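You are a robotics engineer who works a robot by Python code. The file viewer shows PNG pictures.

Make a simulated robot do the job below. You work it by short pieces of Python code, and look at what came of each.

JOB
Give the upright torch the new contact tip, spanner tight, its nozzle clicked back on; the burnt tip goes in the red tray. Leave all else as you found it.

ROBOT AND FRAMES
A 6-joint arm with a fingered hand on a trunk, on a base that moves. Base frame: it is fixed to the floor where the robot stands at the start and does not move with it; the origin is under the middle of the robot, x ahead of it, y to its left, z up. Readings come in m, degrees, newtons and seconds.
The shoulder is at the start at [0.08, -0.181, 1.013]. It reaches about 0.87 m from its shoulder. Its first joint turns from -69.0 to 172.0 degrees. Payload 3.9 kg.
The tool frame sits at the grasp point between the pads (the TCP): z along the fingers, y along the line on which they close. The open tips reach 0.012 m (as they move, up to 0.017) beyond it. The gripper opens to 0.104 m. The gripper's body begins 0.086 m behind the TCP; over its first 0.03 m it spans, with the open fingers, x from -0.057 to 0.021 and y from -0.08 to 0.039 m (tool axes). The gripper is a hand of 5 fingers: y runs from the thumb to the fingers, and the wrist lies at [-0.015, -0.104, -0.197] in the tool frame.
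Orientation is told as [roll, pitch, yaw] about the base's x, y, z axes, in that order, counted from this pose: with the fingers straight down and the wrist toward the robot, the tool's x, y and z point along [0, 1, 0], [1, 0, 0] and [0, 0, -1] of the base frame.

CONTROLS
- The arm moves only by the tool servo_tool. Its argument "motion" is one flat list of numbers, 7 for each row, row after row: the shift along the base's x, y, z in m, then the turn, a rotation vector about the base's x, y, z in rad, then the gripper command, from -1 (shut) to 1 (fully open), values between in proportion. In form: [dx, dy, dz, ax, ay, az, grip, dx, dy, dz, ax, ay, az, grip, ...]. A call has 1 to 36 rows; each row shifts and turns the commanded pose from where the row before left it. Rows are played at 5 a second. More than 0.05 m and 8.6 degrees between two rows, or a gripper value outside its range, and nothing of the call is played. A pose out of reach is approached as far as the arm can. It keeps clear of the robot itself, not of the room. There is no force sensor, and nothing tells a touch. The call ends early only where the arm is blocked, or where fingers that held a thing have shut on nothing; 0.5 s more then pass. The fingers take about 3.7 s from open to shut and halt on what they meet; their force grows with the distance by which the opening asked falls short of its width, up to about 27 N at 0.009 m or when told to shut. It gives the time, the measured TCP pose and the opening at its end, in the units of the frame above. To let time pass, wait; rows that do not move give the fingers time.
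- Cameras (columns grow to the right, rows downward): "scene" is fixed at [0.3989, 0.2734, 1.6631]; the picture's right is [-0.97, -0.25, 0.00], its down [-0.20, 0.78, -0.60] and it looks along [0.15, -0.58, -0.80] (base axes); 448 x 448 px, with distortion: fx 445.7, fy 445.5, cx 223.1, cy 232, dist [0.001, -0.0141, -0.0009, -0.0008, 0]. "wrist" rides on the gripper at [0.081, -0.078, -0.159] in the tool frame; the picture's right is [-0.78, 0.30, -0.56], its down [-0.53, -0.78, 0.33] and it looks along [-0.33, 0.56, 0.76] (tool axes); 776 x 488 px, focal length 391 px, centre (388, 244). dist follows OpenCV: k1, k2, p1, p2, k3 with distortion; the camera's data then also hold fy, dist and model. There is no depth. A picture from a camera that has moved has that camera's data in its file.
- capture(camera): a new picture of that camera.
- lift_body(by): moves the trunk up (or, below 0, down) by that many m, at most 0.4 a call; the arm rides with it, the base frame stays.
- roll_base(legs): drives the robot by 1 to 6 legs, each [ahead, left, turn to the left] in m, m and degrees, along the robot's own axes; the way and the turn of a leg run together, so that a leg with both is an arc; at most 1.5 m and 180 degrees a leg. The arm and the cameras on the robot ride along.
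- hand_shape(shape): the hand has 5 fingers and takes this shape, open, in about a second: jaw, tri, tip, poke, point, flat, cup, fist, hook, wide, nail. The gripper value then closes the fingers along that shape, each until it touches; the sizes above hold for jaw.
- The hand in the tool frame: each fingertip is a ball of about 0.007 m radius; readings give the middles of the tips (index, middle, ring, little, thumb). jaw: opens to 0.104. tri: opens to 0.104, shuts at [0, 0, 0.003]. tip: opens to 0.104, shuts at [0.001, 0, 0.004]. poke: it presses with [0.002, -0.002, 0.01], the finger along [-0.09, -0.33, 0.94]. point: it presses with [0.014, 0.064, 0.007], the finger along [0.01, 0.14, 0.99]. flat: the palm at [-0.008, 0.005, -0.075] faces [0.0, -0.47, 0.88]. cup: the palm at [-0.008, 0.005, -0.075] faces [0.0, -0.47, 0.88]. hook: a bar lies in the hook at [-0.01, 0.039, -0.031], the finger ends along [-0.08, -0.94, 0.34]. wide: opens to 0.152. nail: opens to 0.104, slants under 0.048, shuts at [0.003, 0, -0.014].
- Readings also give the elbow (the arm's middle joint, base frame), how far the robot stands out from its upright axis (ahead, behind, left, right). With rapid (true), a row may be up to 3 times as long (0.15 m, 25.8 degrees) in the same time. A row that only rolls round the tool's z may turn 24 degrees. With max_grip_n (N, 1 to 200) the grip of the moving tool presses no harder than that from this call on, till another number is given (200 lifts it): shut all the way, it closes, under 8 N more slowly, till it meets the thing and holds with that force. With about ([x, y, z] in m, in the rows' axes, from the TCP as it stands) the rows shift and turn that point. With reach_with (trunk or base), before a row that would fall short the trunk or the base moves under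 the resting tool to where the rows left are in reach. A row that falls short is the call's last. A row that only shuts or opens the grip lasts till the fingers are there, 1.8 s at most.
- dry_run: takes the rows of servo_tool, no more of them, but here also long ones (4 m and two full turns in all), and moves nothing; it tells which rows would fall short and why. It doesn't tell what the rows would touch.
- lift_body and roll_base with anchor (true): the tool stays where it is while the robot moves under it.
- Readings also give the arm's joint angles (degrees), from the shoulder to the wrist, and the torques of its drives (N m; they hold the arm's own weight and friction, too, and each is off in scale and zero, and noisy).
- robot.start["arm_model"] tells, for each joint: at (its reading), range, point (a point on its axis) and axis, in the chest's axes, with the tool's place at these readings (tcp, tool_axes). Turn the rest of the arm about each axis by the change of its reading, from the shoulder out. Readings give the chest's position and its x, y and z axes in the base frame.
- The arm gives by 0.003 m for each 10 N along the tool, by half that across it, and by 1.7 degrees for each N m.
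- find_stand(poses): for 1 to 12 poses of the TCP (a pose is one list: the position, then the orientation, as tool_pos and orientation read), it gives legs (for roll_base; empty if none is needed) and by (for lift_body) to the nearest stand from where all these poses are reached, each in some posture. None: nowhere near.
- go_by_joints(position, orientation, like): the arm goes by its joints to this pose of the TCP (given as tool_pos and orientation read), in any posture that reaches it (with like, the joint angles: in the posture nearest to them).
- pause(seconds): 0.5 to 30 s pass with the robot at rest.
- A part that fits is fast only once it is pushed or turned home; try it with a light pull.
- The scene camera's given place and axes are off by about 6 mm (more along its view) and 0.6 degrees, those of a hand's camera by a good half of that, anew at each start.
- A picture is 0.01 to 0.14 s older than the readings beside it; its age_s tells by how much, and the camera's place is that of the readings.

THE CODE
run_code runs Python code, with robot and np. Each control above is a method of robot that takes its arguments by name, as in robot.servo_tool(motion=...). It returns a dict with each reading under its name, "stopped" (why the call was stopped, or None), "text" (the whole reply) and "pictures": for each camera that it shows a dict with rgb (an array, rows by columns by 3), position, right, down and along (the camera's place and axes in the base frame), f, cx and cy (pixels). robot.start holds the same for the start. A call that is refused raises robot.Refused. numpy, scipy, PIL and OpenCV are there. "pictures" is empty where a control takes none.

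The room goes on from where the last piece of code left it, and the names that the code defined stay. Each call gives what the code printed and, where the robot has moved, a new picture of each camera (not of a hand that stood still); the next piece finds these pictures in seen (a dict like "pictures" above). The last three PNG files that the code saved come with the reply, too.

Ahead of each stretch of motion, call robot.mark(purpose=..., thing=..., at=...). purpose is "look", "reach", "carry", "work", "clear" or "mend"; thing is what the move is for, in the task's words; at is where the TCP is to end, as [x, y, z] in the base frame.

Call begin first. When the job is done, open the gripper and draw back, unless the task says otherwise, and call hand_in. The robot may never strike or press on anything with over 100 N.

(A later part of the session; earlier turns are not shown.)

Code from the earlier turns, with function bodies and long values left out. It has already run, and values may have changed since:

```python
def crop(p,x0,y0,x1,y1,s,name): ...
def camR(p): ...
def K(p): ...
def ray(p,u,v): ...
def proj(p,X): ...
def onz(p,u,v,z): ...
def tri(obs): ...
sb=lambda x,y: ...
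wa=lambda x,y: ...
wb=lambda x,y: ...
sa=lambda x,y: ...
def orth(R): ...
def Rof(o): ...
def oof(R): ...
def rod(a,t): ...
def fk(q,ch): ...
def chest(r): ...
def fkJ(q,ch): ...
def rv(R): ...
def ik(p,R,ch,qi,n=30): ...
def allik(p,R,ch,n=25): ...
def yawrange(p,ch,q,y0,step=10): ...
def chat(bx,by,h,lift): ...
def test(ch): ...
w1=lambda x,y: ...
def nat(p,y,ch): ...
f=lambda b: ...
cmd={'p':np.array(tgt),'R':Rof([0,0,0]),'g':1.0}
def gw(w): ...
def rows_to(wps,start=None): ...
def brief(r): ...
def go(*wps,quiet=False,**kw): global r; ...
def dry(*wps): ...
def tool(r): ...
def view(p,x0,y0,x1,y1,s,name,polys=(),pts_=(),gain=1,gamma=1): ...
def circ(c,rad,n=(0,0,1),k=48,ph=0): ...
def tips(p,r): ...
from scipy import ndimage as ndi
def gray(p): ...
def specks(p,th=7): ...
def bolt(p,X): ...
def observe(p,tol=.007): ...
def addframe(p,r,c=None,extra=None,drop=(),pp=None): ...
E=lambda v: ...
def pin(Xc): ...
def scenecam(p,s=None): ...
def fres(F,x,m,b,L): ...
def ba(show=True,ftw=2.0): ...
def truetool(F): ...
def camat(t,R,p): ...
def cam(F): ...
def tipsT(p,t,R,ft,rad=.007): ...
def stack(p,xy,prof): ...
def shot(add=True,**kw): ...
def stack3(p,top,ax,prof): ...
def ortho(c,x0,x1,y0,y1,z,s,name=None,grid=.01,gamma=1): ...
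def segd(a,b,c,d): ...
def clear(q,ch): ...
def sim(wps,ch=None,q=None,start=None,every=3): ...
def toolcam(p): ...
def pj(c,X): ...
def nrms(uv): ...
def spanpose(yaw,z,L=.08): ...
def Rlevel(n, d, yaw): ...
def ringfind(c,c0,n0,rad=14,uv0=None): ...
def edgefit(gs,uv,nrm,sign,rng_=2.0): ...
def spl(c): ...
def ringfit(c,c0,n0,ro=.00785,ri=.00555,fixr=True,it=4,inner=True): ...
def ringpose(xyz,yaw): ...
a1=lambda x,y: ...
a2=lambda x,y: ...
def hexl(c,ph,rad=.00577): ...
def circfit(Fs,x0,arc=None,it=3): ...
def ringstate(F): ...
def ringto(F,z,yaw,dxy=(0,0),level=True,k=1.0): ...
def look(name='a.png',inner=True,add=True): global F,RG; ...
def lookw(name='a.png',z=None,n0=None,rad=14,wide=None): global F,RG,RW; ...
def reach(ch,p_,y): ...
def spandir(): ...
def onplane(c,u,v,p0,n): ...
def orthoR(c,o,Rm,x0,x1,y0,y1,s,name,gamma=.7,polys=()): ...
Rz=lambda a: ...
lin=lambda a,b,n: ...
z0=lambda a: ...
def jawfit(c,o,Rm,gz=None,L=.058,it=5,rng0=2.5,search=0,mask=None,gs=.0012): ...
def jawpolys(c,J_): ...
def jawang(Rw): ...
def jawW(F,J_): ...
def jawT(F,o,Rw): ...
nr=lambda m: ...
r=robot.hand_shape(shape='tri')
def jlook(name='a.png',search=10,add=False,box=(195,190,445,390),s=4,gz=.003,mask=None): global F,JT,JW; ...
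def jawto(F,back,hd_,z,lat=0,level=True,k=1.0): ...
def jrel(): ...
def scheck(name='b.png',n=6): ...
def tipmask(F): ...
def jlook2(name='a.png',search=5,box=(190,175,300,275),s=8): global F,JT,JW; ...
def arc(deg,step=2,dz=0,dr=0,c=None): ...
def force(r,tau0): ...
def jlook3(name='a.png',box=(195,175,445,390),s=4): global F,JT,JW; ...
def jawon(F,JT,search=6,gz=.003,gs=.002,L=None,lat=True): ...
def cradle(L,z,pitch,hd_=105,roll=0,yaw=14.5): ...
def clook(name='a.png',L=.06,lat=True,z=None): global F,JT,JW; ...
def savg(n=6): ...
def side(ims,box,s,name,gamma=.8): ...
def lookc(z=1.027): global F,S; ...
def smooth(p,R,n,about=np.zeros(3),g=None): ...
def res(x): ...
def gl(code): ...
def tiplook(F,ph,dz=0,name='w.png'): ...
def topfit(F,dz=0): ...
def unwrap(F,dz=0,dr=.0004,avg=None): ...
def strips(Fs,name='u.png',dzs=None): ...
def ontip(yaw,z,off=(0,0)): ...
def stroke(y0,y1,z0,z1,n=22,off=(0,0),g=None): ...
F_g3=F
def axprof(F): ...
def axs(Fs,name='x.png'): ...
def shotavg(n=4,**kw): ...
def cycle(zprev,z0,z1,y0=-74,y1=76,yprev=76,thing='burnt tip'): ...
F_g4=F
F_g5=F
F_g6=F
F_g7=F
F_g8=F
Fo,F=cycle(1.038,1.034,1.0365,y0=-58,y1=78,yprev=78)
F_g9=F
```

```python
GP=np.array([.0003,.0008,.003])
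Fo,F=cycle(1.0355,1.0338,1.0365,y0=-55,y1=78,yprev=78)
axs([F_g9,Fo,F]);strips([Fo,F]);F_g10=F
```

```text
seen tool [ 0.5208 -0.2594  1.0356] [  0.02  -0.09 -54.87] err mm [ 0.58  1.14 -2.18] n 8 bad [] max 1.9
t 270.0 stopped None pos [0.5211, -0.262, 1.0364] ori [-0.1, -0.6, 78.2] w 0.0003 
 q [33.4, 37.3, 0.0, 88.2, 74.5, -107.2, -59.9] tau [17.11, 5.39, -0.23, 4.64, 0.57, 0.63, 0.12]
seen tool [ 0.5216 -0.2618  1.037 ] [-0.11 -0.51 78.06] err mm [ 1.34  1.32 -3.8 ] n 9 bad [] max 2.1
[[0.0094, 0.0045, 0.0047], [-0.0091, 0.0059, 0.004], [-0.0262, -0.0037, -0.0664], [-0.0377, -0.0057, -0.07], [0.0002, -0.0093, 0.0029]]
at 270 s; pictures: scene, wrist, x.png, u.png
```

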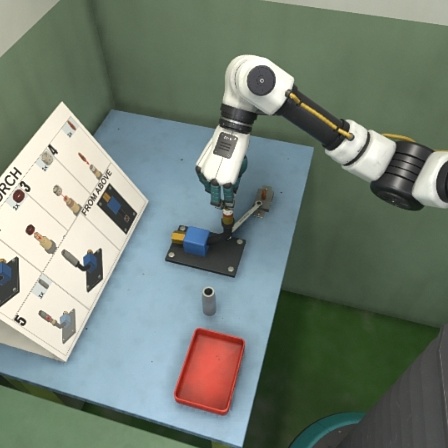

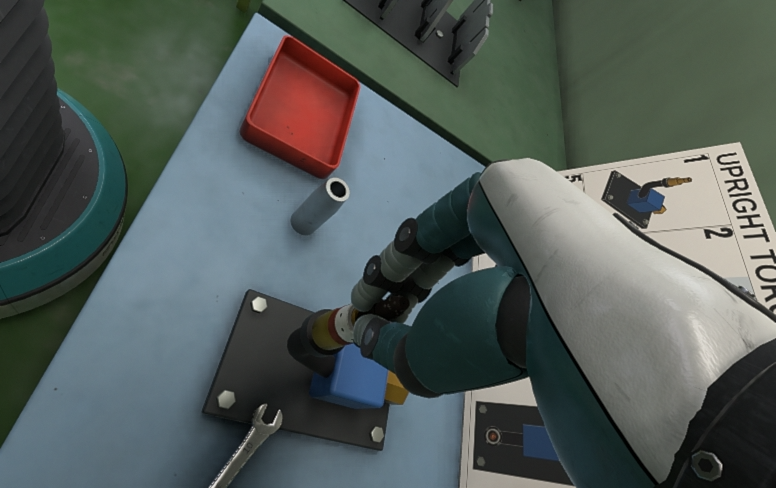

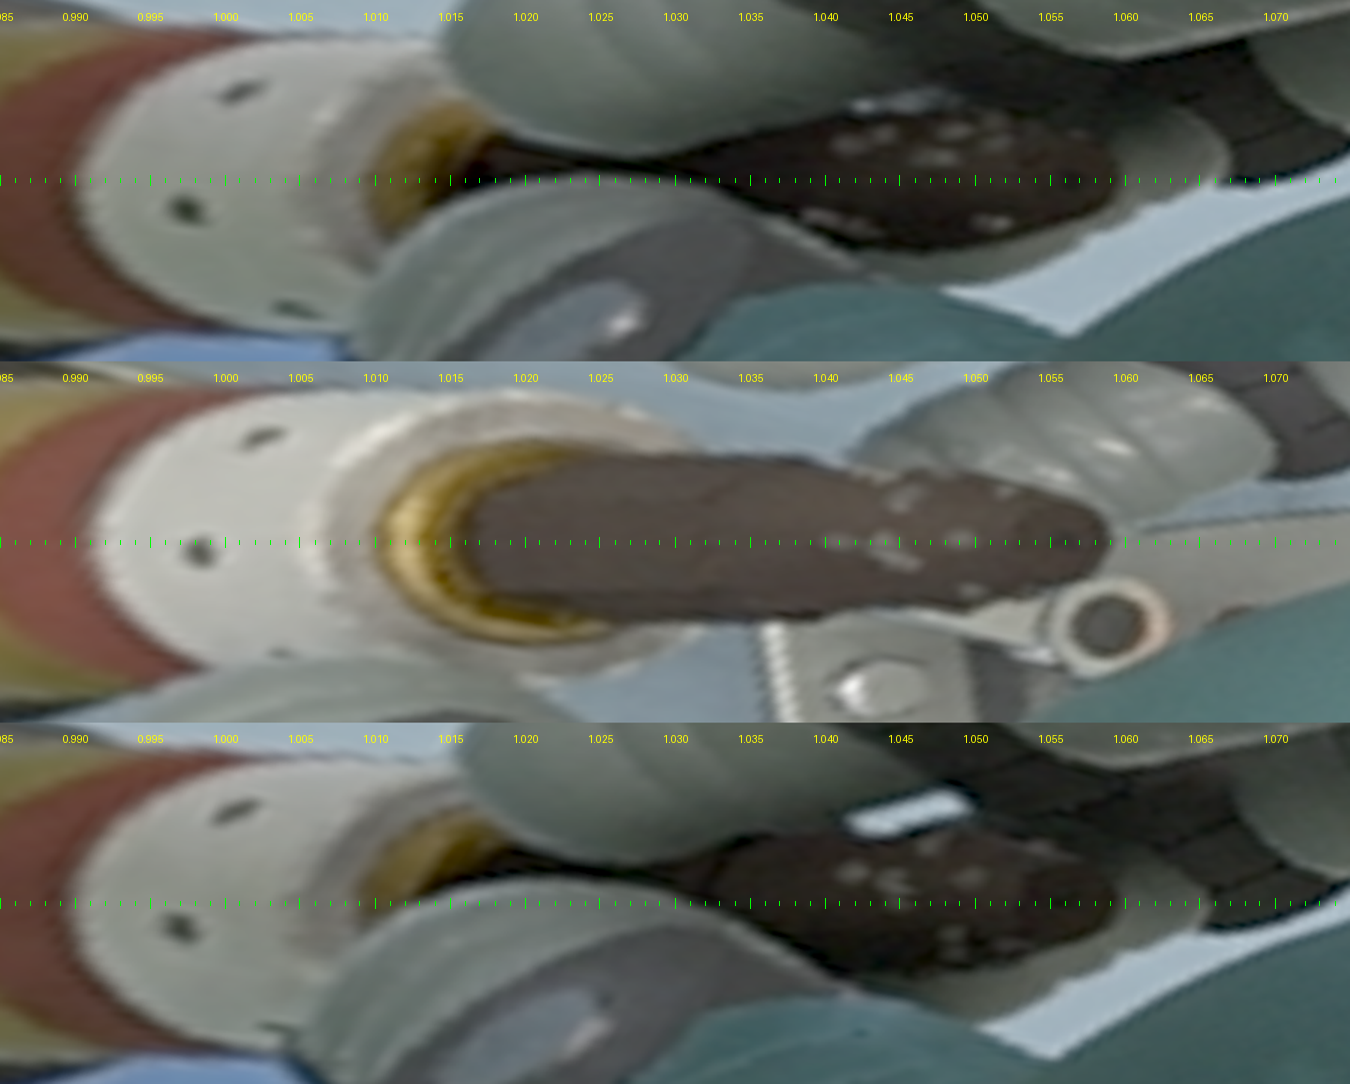

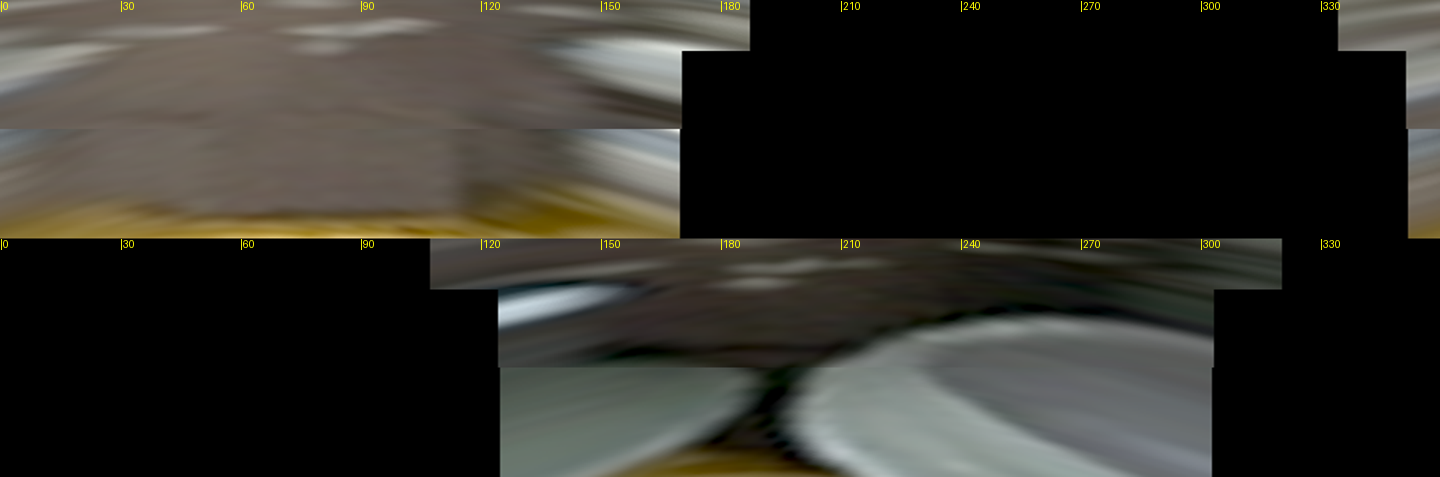

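```python
GP=np.array([0,.0008,.003])
Fo,F=cycle(1.0355,1.0348,1.0372,y0=-70,y1=78,yprev=78)
axs([F_g10,Fo,F]);strips([Fo,F],dzs=[.002,.002]);F_g11=F
```

```text
seen tool [ 0.5211 -0.2591  1.0363] [ -0.32   0.1  -69.92] err mm [ 0.45  0.88 -2.44] n 9 bad [] max 2.4
t 279.2 stopped None pos [0.5218, -0.2622, 1.0377] ori [-0.1, -0.4, 78.2] w 0.0007 
 q [33.2, 37.5, 0.0, 88.7, 74.7, -107.1, -59.7] tau [16.7, 6.6, -0.26, 4.66, 0.05, 0.33, 0.11]
seen tool [ 0.5217 -0.262   1.0382] [-0.21 -0.31 78.17] err mm [ 1.78  1.11 -3.31] n 9 bad [] max 1.9
[[0.0087, 0.0059, 0.0043], [-0.0089, 0.0064, 0.0037], [-0.026, -0.0041, -0.0662], [-0.0375, -0.0063, -0.0715], [0.0009, -0.0089, 0.0015]]
at 279 s; pictures: scene, wrist, x.png, u.png
```

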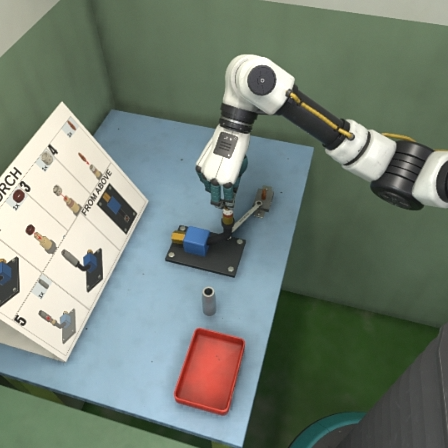

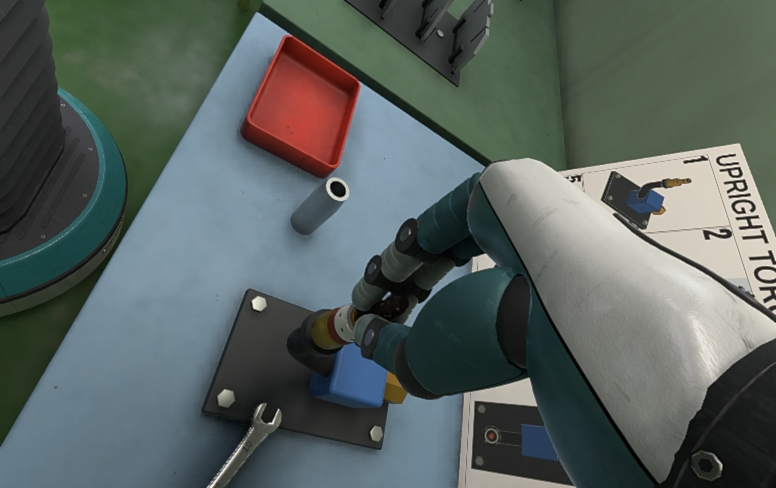

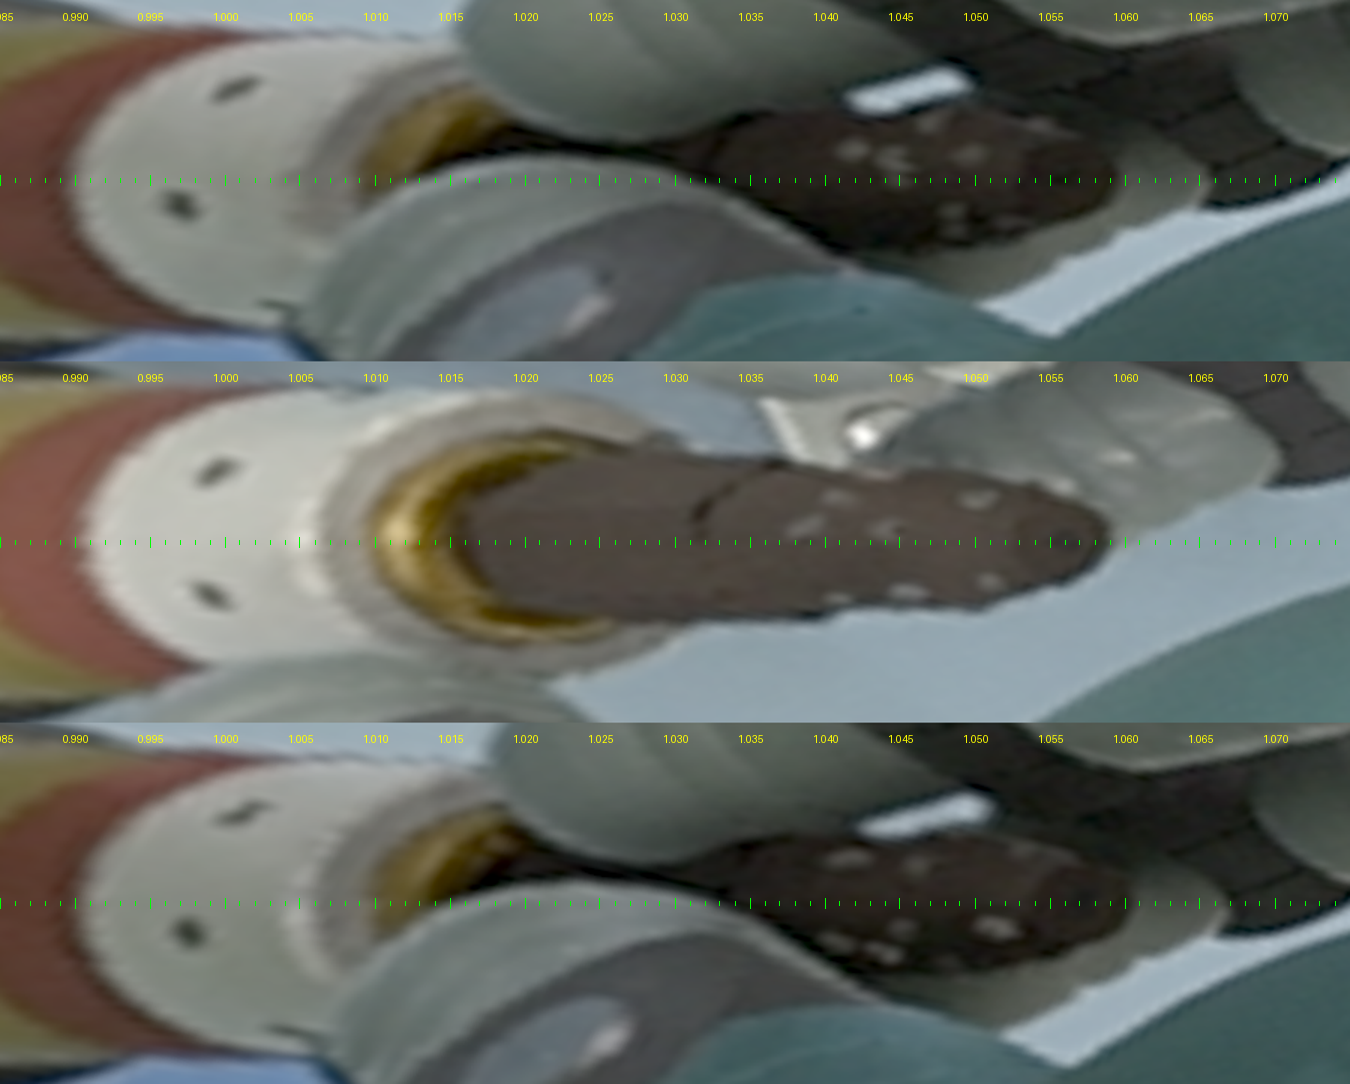

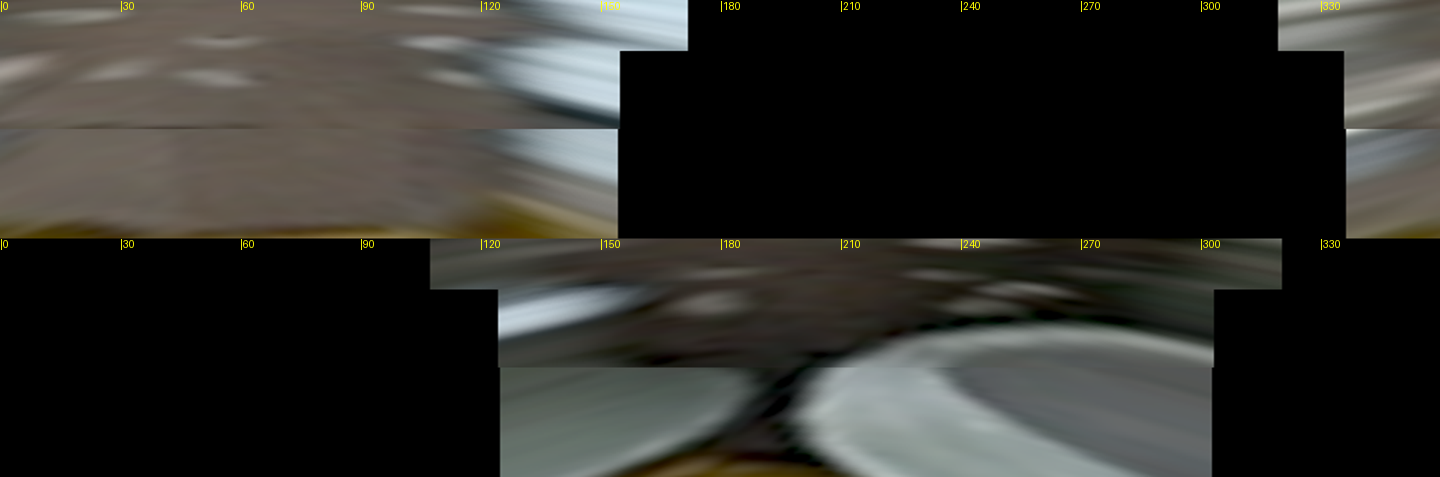

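```python
Fo,F=cycle(1.036,1.035,1.0375,y0=-56,y1=78,yprev=78)
axs([F_g11,Fo,F]);strips([Fo,F],dzs=[.003,.003]);F_g12=F
```

```text
seen tool [ 0.5222 -0.2599  1.0378] [  0.07  -0.13 -56.11] err mm [ 1.76  0.46 -1.09] n 8 bad [] max 1.4
t 288.5 stopped None pos [0.5226, -0.2638, 1.0394] ori [0.0, -0.3, 78.2] w 0.0012 
 q [33.6, 37.3, 0.0, 88.2, 74.5, -107.4, -59.6] tau [16.5, 6.23, -0.39, 4.13, -0.01, 0.52, 0.14]
seen tool [ 0.5215 -0.262   1.0391] [ 0.   -0.32 78.11] err mm [ 1.54  1.05 -2.67] n 9 bad [] max 2.9
[[0.0087, 0.0059, 0.004], [-0.0093, 0.0068, 0.0042], [-0.025, -0.0042, -0.0644], [-0.0377, -0.006, -0.0695], [-0.0002, -0.0093, 0.0031]]
at 288 s; pictures: scene, wrist, x.png, u.png
```

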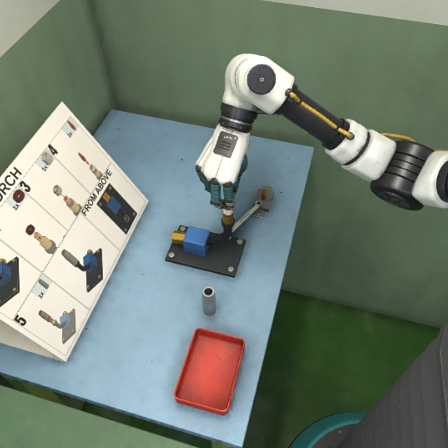

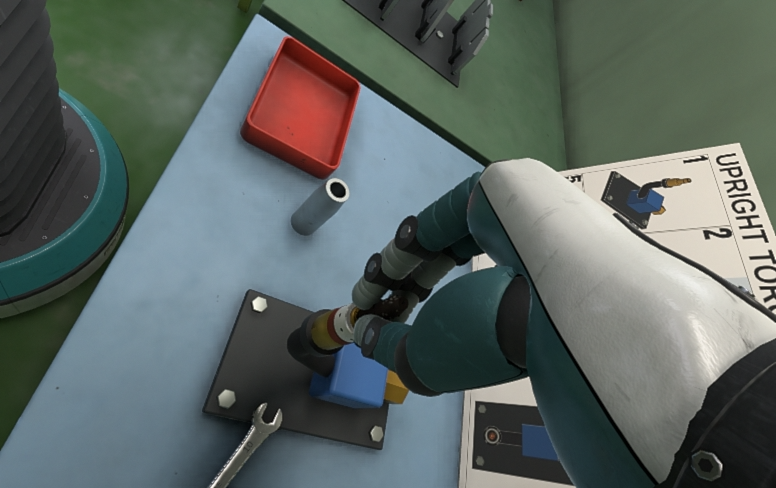

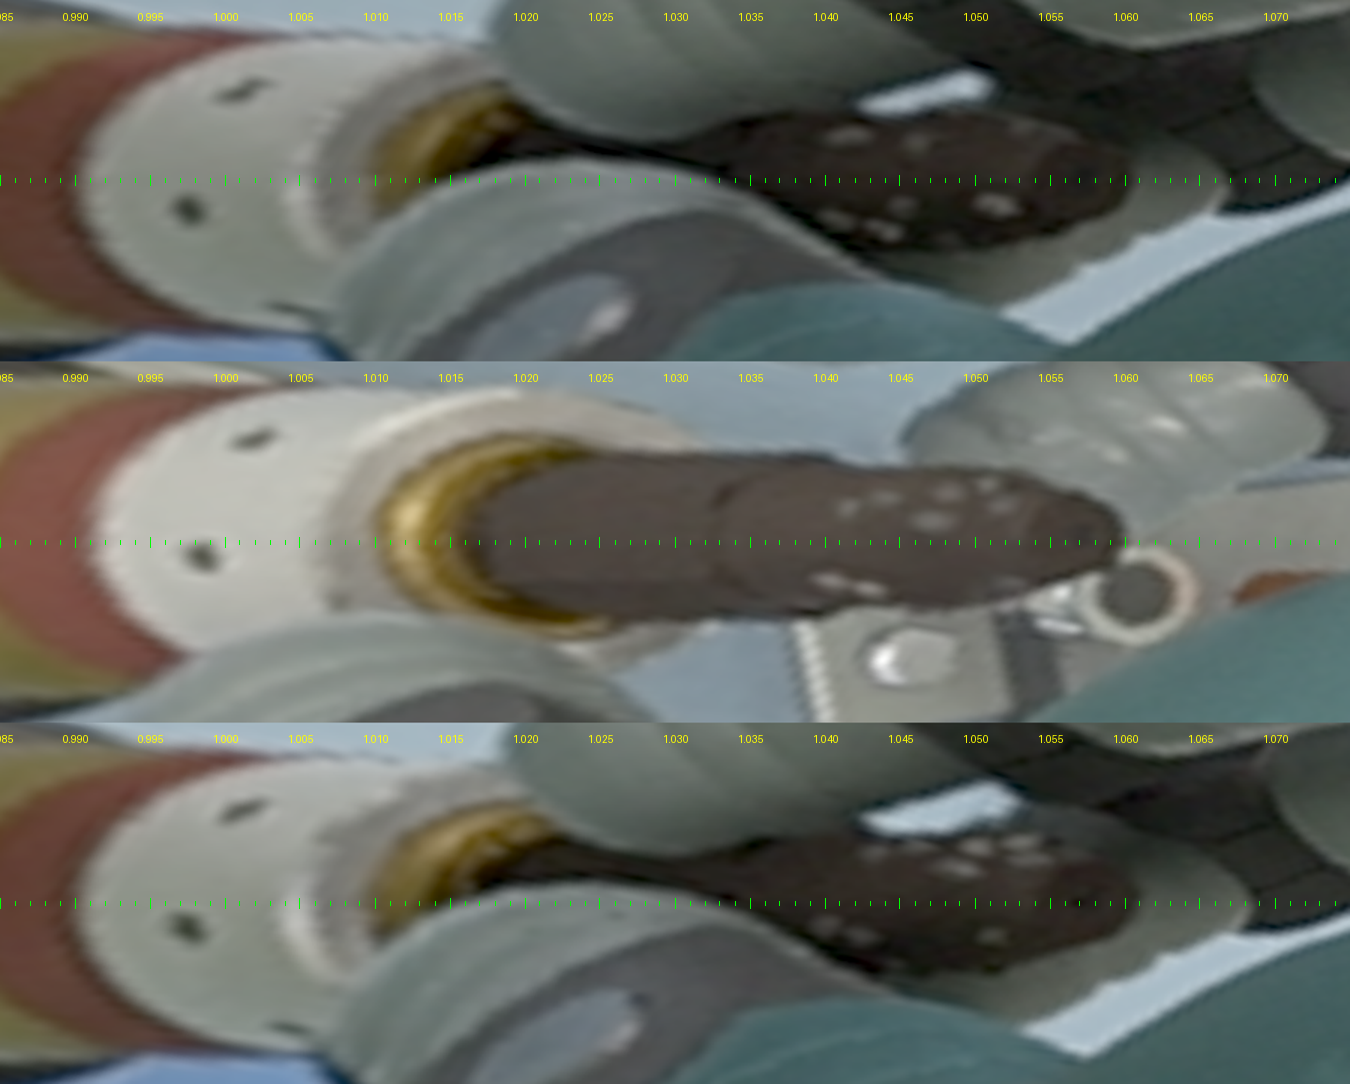

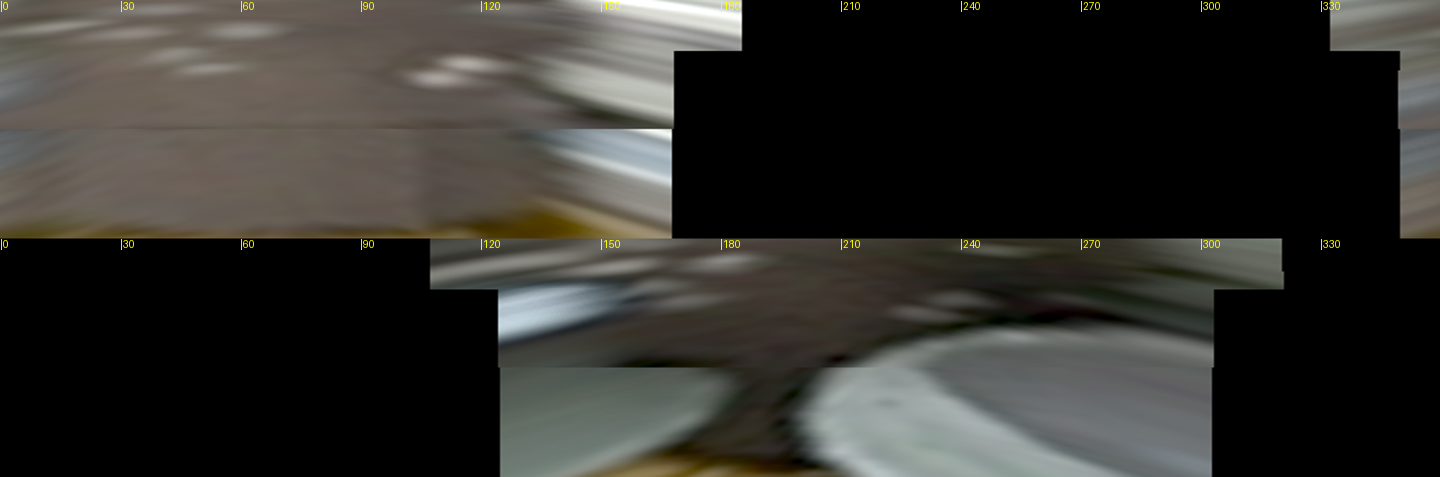

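```python
def cycle(zprev,z0,z1,y0=-74,y1=76,yprev=76,thing='burnt tip',pull=0):
    robot.mark(purpose='reach',thing=thing,at=[float(x) for x in ontip(y0,z0)['p']])
    go(dict(g=gw(.02),gnow=True,n=1),*stroke(yprev,y0,zprev,z0,12),quiet=True)
    Fo=shot(drop=['noz'],add=False)
    robot.mark(purpose='work',thing=thing,at=[float(x) for x in ontip(y1,z1+pull)['p']])
    w=stroke(y0,y1,z0,z1,17)
    for k in range(3): w[-1-k]['p'][2]+=pull*(3-k)/3
    go(dict(g=-1,gnow=True,n=1),*w)
    F=shot(drop=['noz'],add=False);print(r['fingertips']);return Fo,F
Fo,F=cycle(1.0365,1.0352,1.0365,y0=-56,y1=78,yprev=78,pull=.003)
axs([F_g12,Fo,F]);strips([Fo,F],dzs=[.003,.003]);F_g13=F
```

```text
seen tool [ 0.5214 -0.2602  1.0372] [  0.19   0.13 -55.9 ] err mm [ 0.94  0.09 -1.91] n 8 bad [] max 1.7
t 297.4 stopped None pos [0.5206, -0.2621, 1.0393] ori [0.2, -0.1, 77.9] w 0.0001 
 q [33.6, 37.2, 0.0, 88.5, 74.4, -107.6, -59.2] tau [18.28, 6.0, -0.1, 5.44, 0.44, 0.55, 0.22]
seen tool [ 0.5218 -0.2615  1.0395] [ 0.14 -0.16 77.98] err mm [ 1.87  1.54 -4.31] n 11 bad [] max 3.5
[[0.0091, 0.006, 0.0041], [-0.0081, 0.0065, 0.0051], [-0.0251, -0.0051, -0.0661], [-0.0373, -0.0057, -0.0692], [-0.0001, -0.0088, 0.0032]]
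at 297 s; pictures: scene, wrist, x.png, u.png
```

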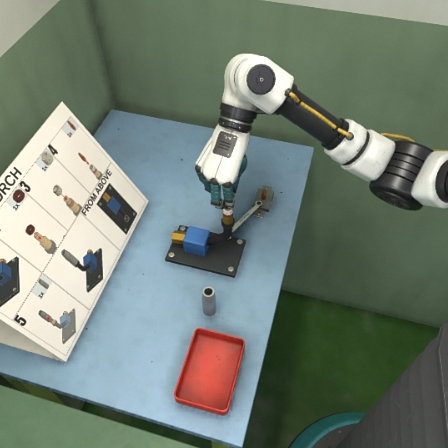

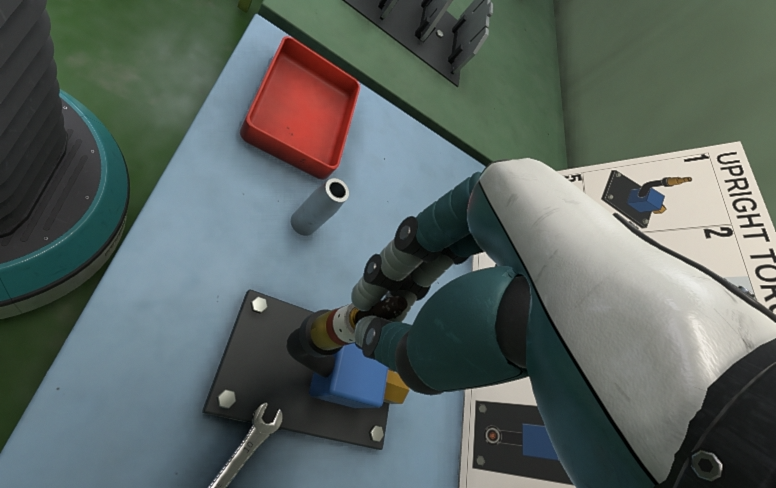

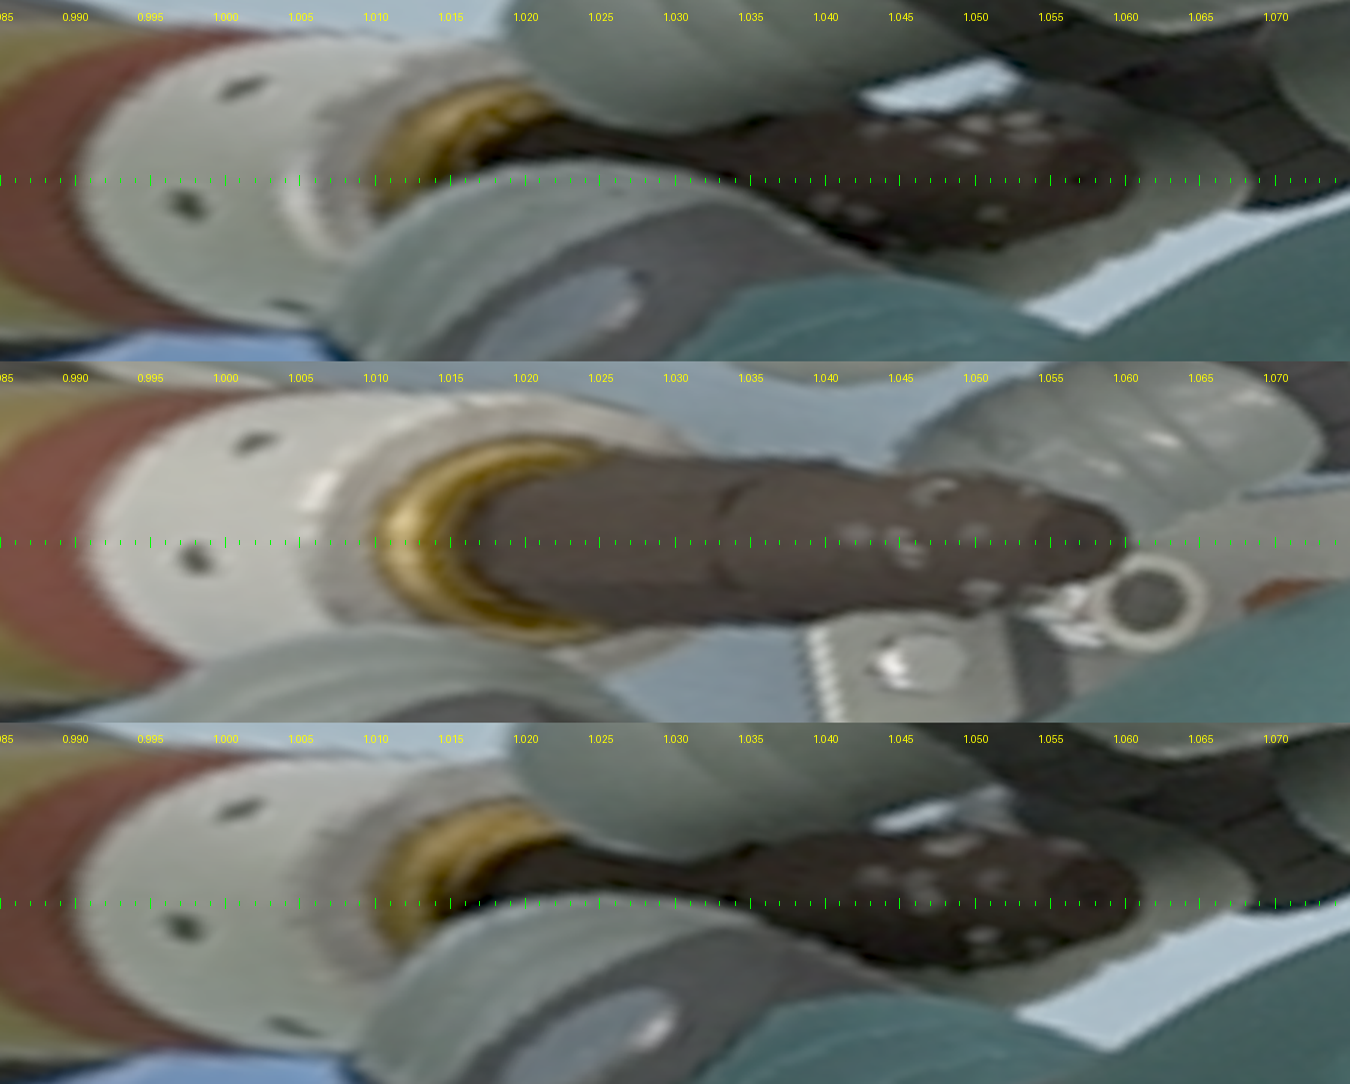

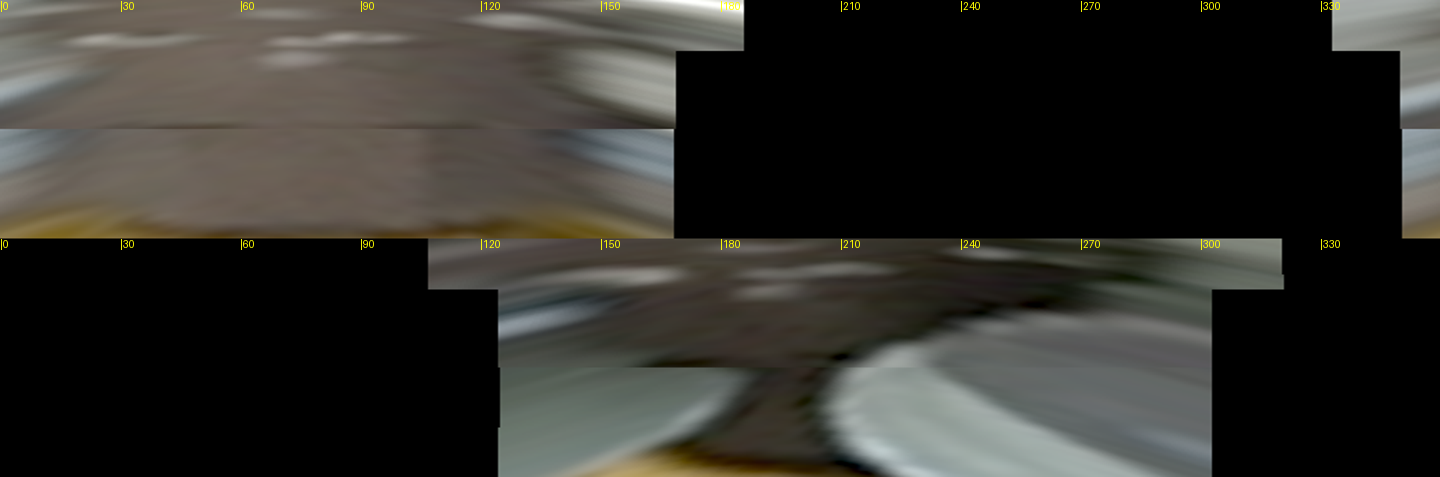

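```python
Fo,F=cycle(1.0375,1.0355,1.0368,y0=-56,y1=78,yprev=78,pull=.003)
axs([F_g13,Fo,F]);strips([Fo,F],dzs=[.004,.004]);F_g14=F
```

```text
seen tool [ 0.5205 -0.2599  1.0374] [  0.11  -0.1  -56.04] err mm [ 0.02  0.44 -2.04] n 8 bad [] max 2.6
t 306.0 stopped None pos [0.5209, -0.2644, 1.0399] ori [0.1, 0.0, 78.2] w 0.0017 
 q [33.5, 37.3, 0.0, 88.9, 74.3, -107.7, -59.1] tau [17.5, 5.37, -0.55, 5.09, 0.98, 0.55, 0.1]
seen tool [ 0.5208 -0.2626  1.04  ] [ 0.05  0.09 78.09] err mm [ 0.85  0.45 -4.09] n 9 bad [] max 2.9
[[0.0077, 0.0078, 0.0031], [-0.0082, 0.0084, 0.0034], [-0.0249, -0.0043, -0.0659], [-0.037, -0.0068, -0.0698], [-0.002, -0.0082, 0.0022]]
at 306 s; pictures: scene, wrist, x.png, u.png
```

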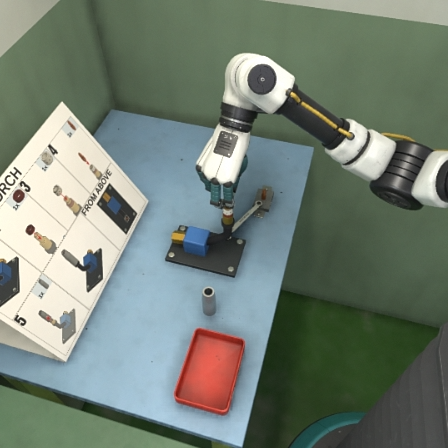

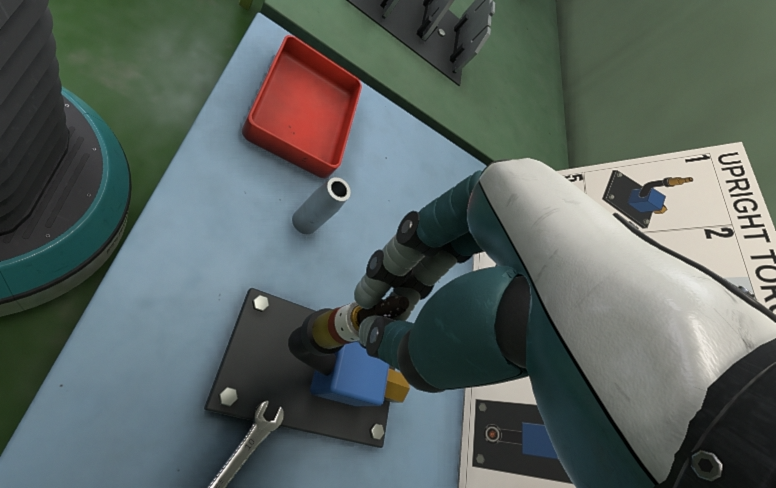

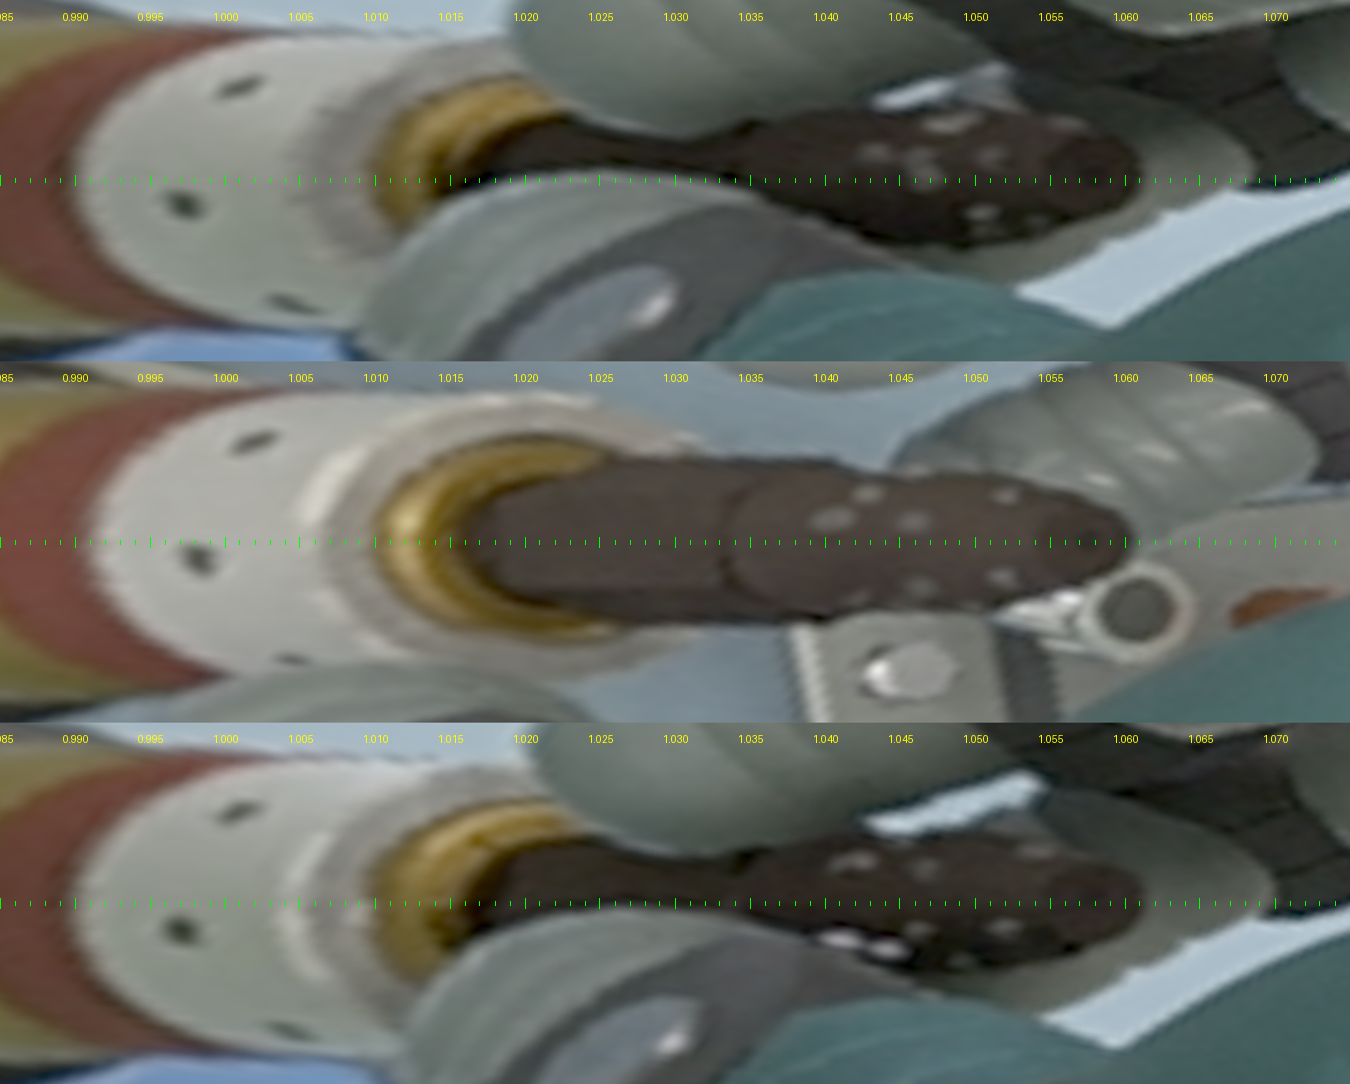

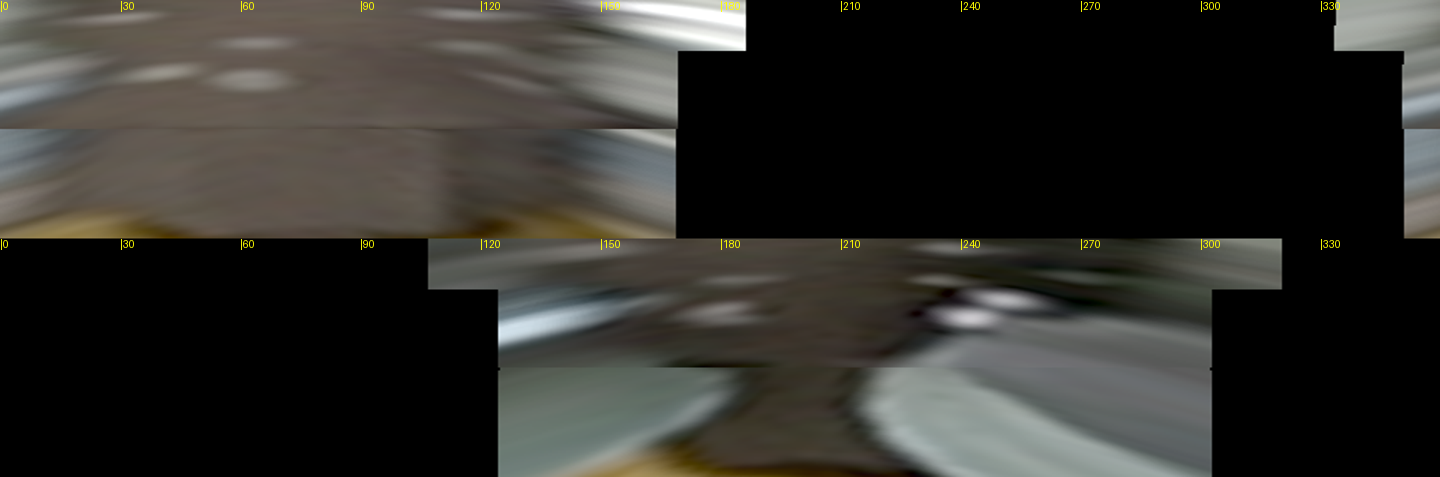

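```python
zc=1.0358;nst=12;Fl=[F_g14]
for k in range(3):
    Fo,F=cycle(zc+.002,zc,zc+.0013,y0=-56,y1=78,yprev=78,pull=.003);zc+=.00033;nst+=1;Fl.append(F)
    if truetool(F)[0][2]-cmd['p'][2]>-.0032 or r['stopped']: break
print(nst);axs(Fl)
```

```text
seen tool [ 0.5215 -0.2597  1.0392] [  0.07   0.19 -56.07] err mm [ 1.06  0.58 -0.57] n 8 bad [] max 2.3
t 314.8 stopped None pos [0.5212, -0.2638, 1.0428] ori [0.0, -0.2, 78.0] w 0.0011 
 q [33.4, 37.7, 0.0, 89.2, 74.9, -107.5, -58.8] tau [17.44, 5.89, -0.26, 5.44, 0.69, 0.39, 0.23]
seen tool [ 0.5205 -0.2623  1.0422] [ 0.   -0.14 78.08] err mm [ 0.6   0.82 -2.25] n 9 bad [] max 2.6
[[0.0091, 0.0056, 0.0043], [-0.0085, 0.0084, 0.0041], [-0.0244, -0.0037, -0.0644], [-0.0366, -0.005, -0.0706], [-0.0016, -0.009, 0.0027]]
13
at 315 s; pictures: scene, wrist, x.png
```

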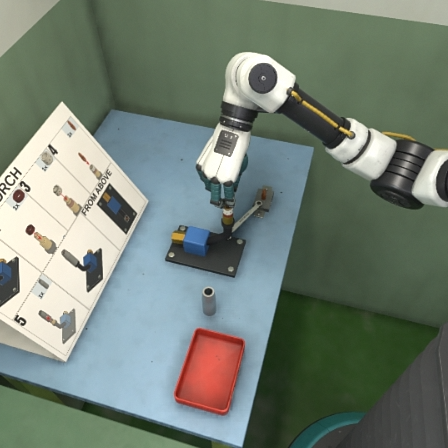

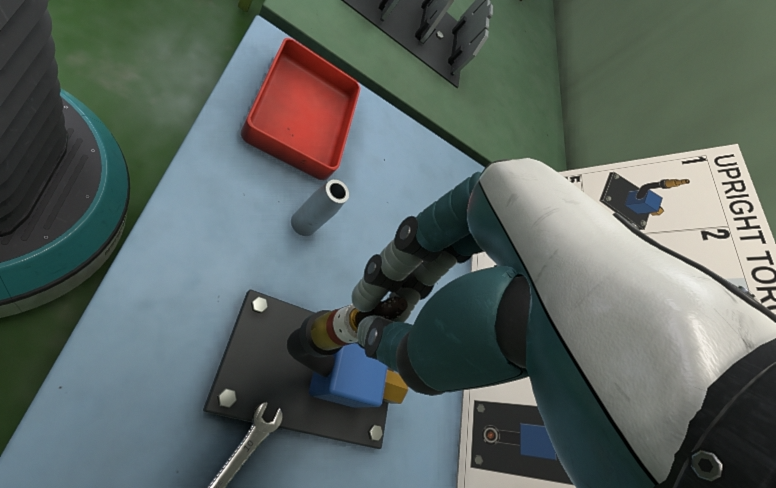

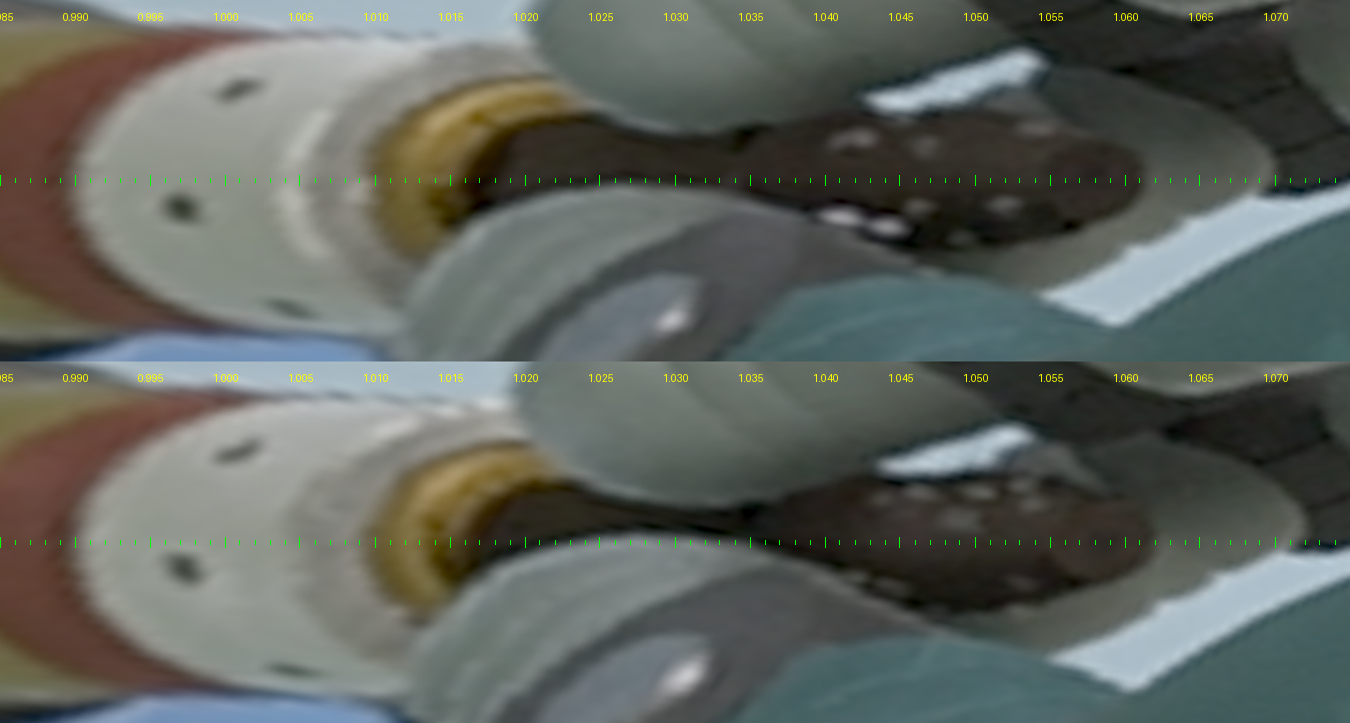

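```python
def tipdist(F):
    a=axprof(F);zs=np.arange(.985,1.075,.0001)[:a.shape[1]];pr=ndi.gaussian_filter1d(a[100:125].mean(0),4,axis=0);g=np.gradient(np.log(pr[:,1]+5))
    i=np.argmax(g[:100]);j=700+np.argmax(g[700:830]);return round((zs[j]-zs[i])*1000,1)
print([tipdist(F) for F in (F_g3,F_g4,F_g5,F_g6,F_g7,F_g9,F_g10,F_g11,F_g12,F_g13,F_g14,Fl[-1])])
Fl=[Fl[-1]];dp=tipdist(Fl[0])
assert 71<dp<73
for k in range(3):
    Fo,F=cycle(zc+.002,zc,zc+.0013,y0=-56,y1=78,yprev=78,pull=.003);zc+=.00033;nst+=1;Fl.append(F);dn=tipdist(F);print('dist',dn)
    if abs(dn-dp-.4)>1.0 or r['stopped']: break
    dp=dn
print(nst);axs(Fl)
```

```text
[np.float64(67.1), np.float64(67.7), np.float64(67.9), np.float64(68.5), np.float64(68.9), np.float64(69.3), np.float64(69.8), np.float64(70.2), np.float64(70.6), np.float64(71.1), np.float64(71.2), np.float64(71.9)]
seen tool [ 0.5202 -0.2591  1.0392] [  0.09  -0.28 -55.93] err mm [-0.27  1.21 -0.85] n 8 bad [] max 2.2
t 323.4 stopped None pos [0.5216, -0.2637, 1.0416] ori [0.3, -0.2, 78.1] w 0.0026 
 q [33.6, 37.6, 0.0, 88.8, 75.0, -107.7, -59.0] tau [17.8, 5.84, -0.64, 5.2, 1.09, 0.26, 0.26]
seen tool [ 0.5219 -0.2627  1.0417] [ 0.21 -0.22 78.14] err mm [ 2.01  0.42 -2.99] n 10 bad [] max 2.9
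[[0.0086, 0.0084, 0.0041], [-0.0099, 0.0059, 0.0036], [-0.0251, -0.004, -0.0651], [-0.0377, -0.0052, -0.0699], [0.0015, -0.0084, 0.003]]
dist 72.3
seen tool [ 0.5208 -0.2599  1.0399] [  0.05  -0.03 -55.87] err mm [ 0.3   0.39 -0.55] n 8 bad [] max 2.2
t 332.1 stopped None pos [0.5211, -0.2624, 1.0453] ori [-0.2, 0.0, 78.3] w 0.0 
 q [33.6, 37.7, 0.0, 89.3, 74.9, -107.8, -58.9] tau [14.56, 5.66, -0.39, 4.18, -0.12, 0.2, 0.19]
seen tool [ 0.5205 -0.2612  1.0448] [-0.24 -0.01 78.3 ] err mm [ 0.54  1.83 -0.26] n 9 bad [] max 3.0
[[0.0086, 0.0074, 0.0038], [-0.0097, 0.007, 0.0037], [-0.0253, -0.0039, -0.0658], [-0.0367, -0.0055, -0.0698], [0.0002, -0.0077, 0.0022]]
dist 77.7
15
at 332 s; pictures: scene, wrist, x.png
```

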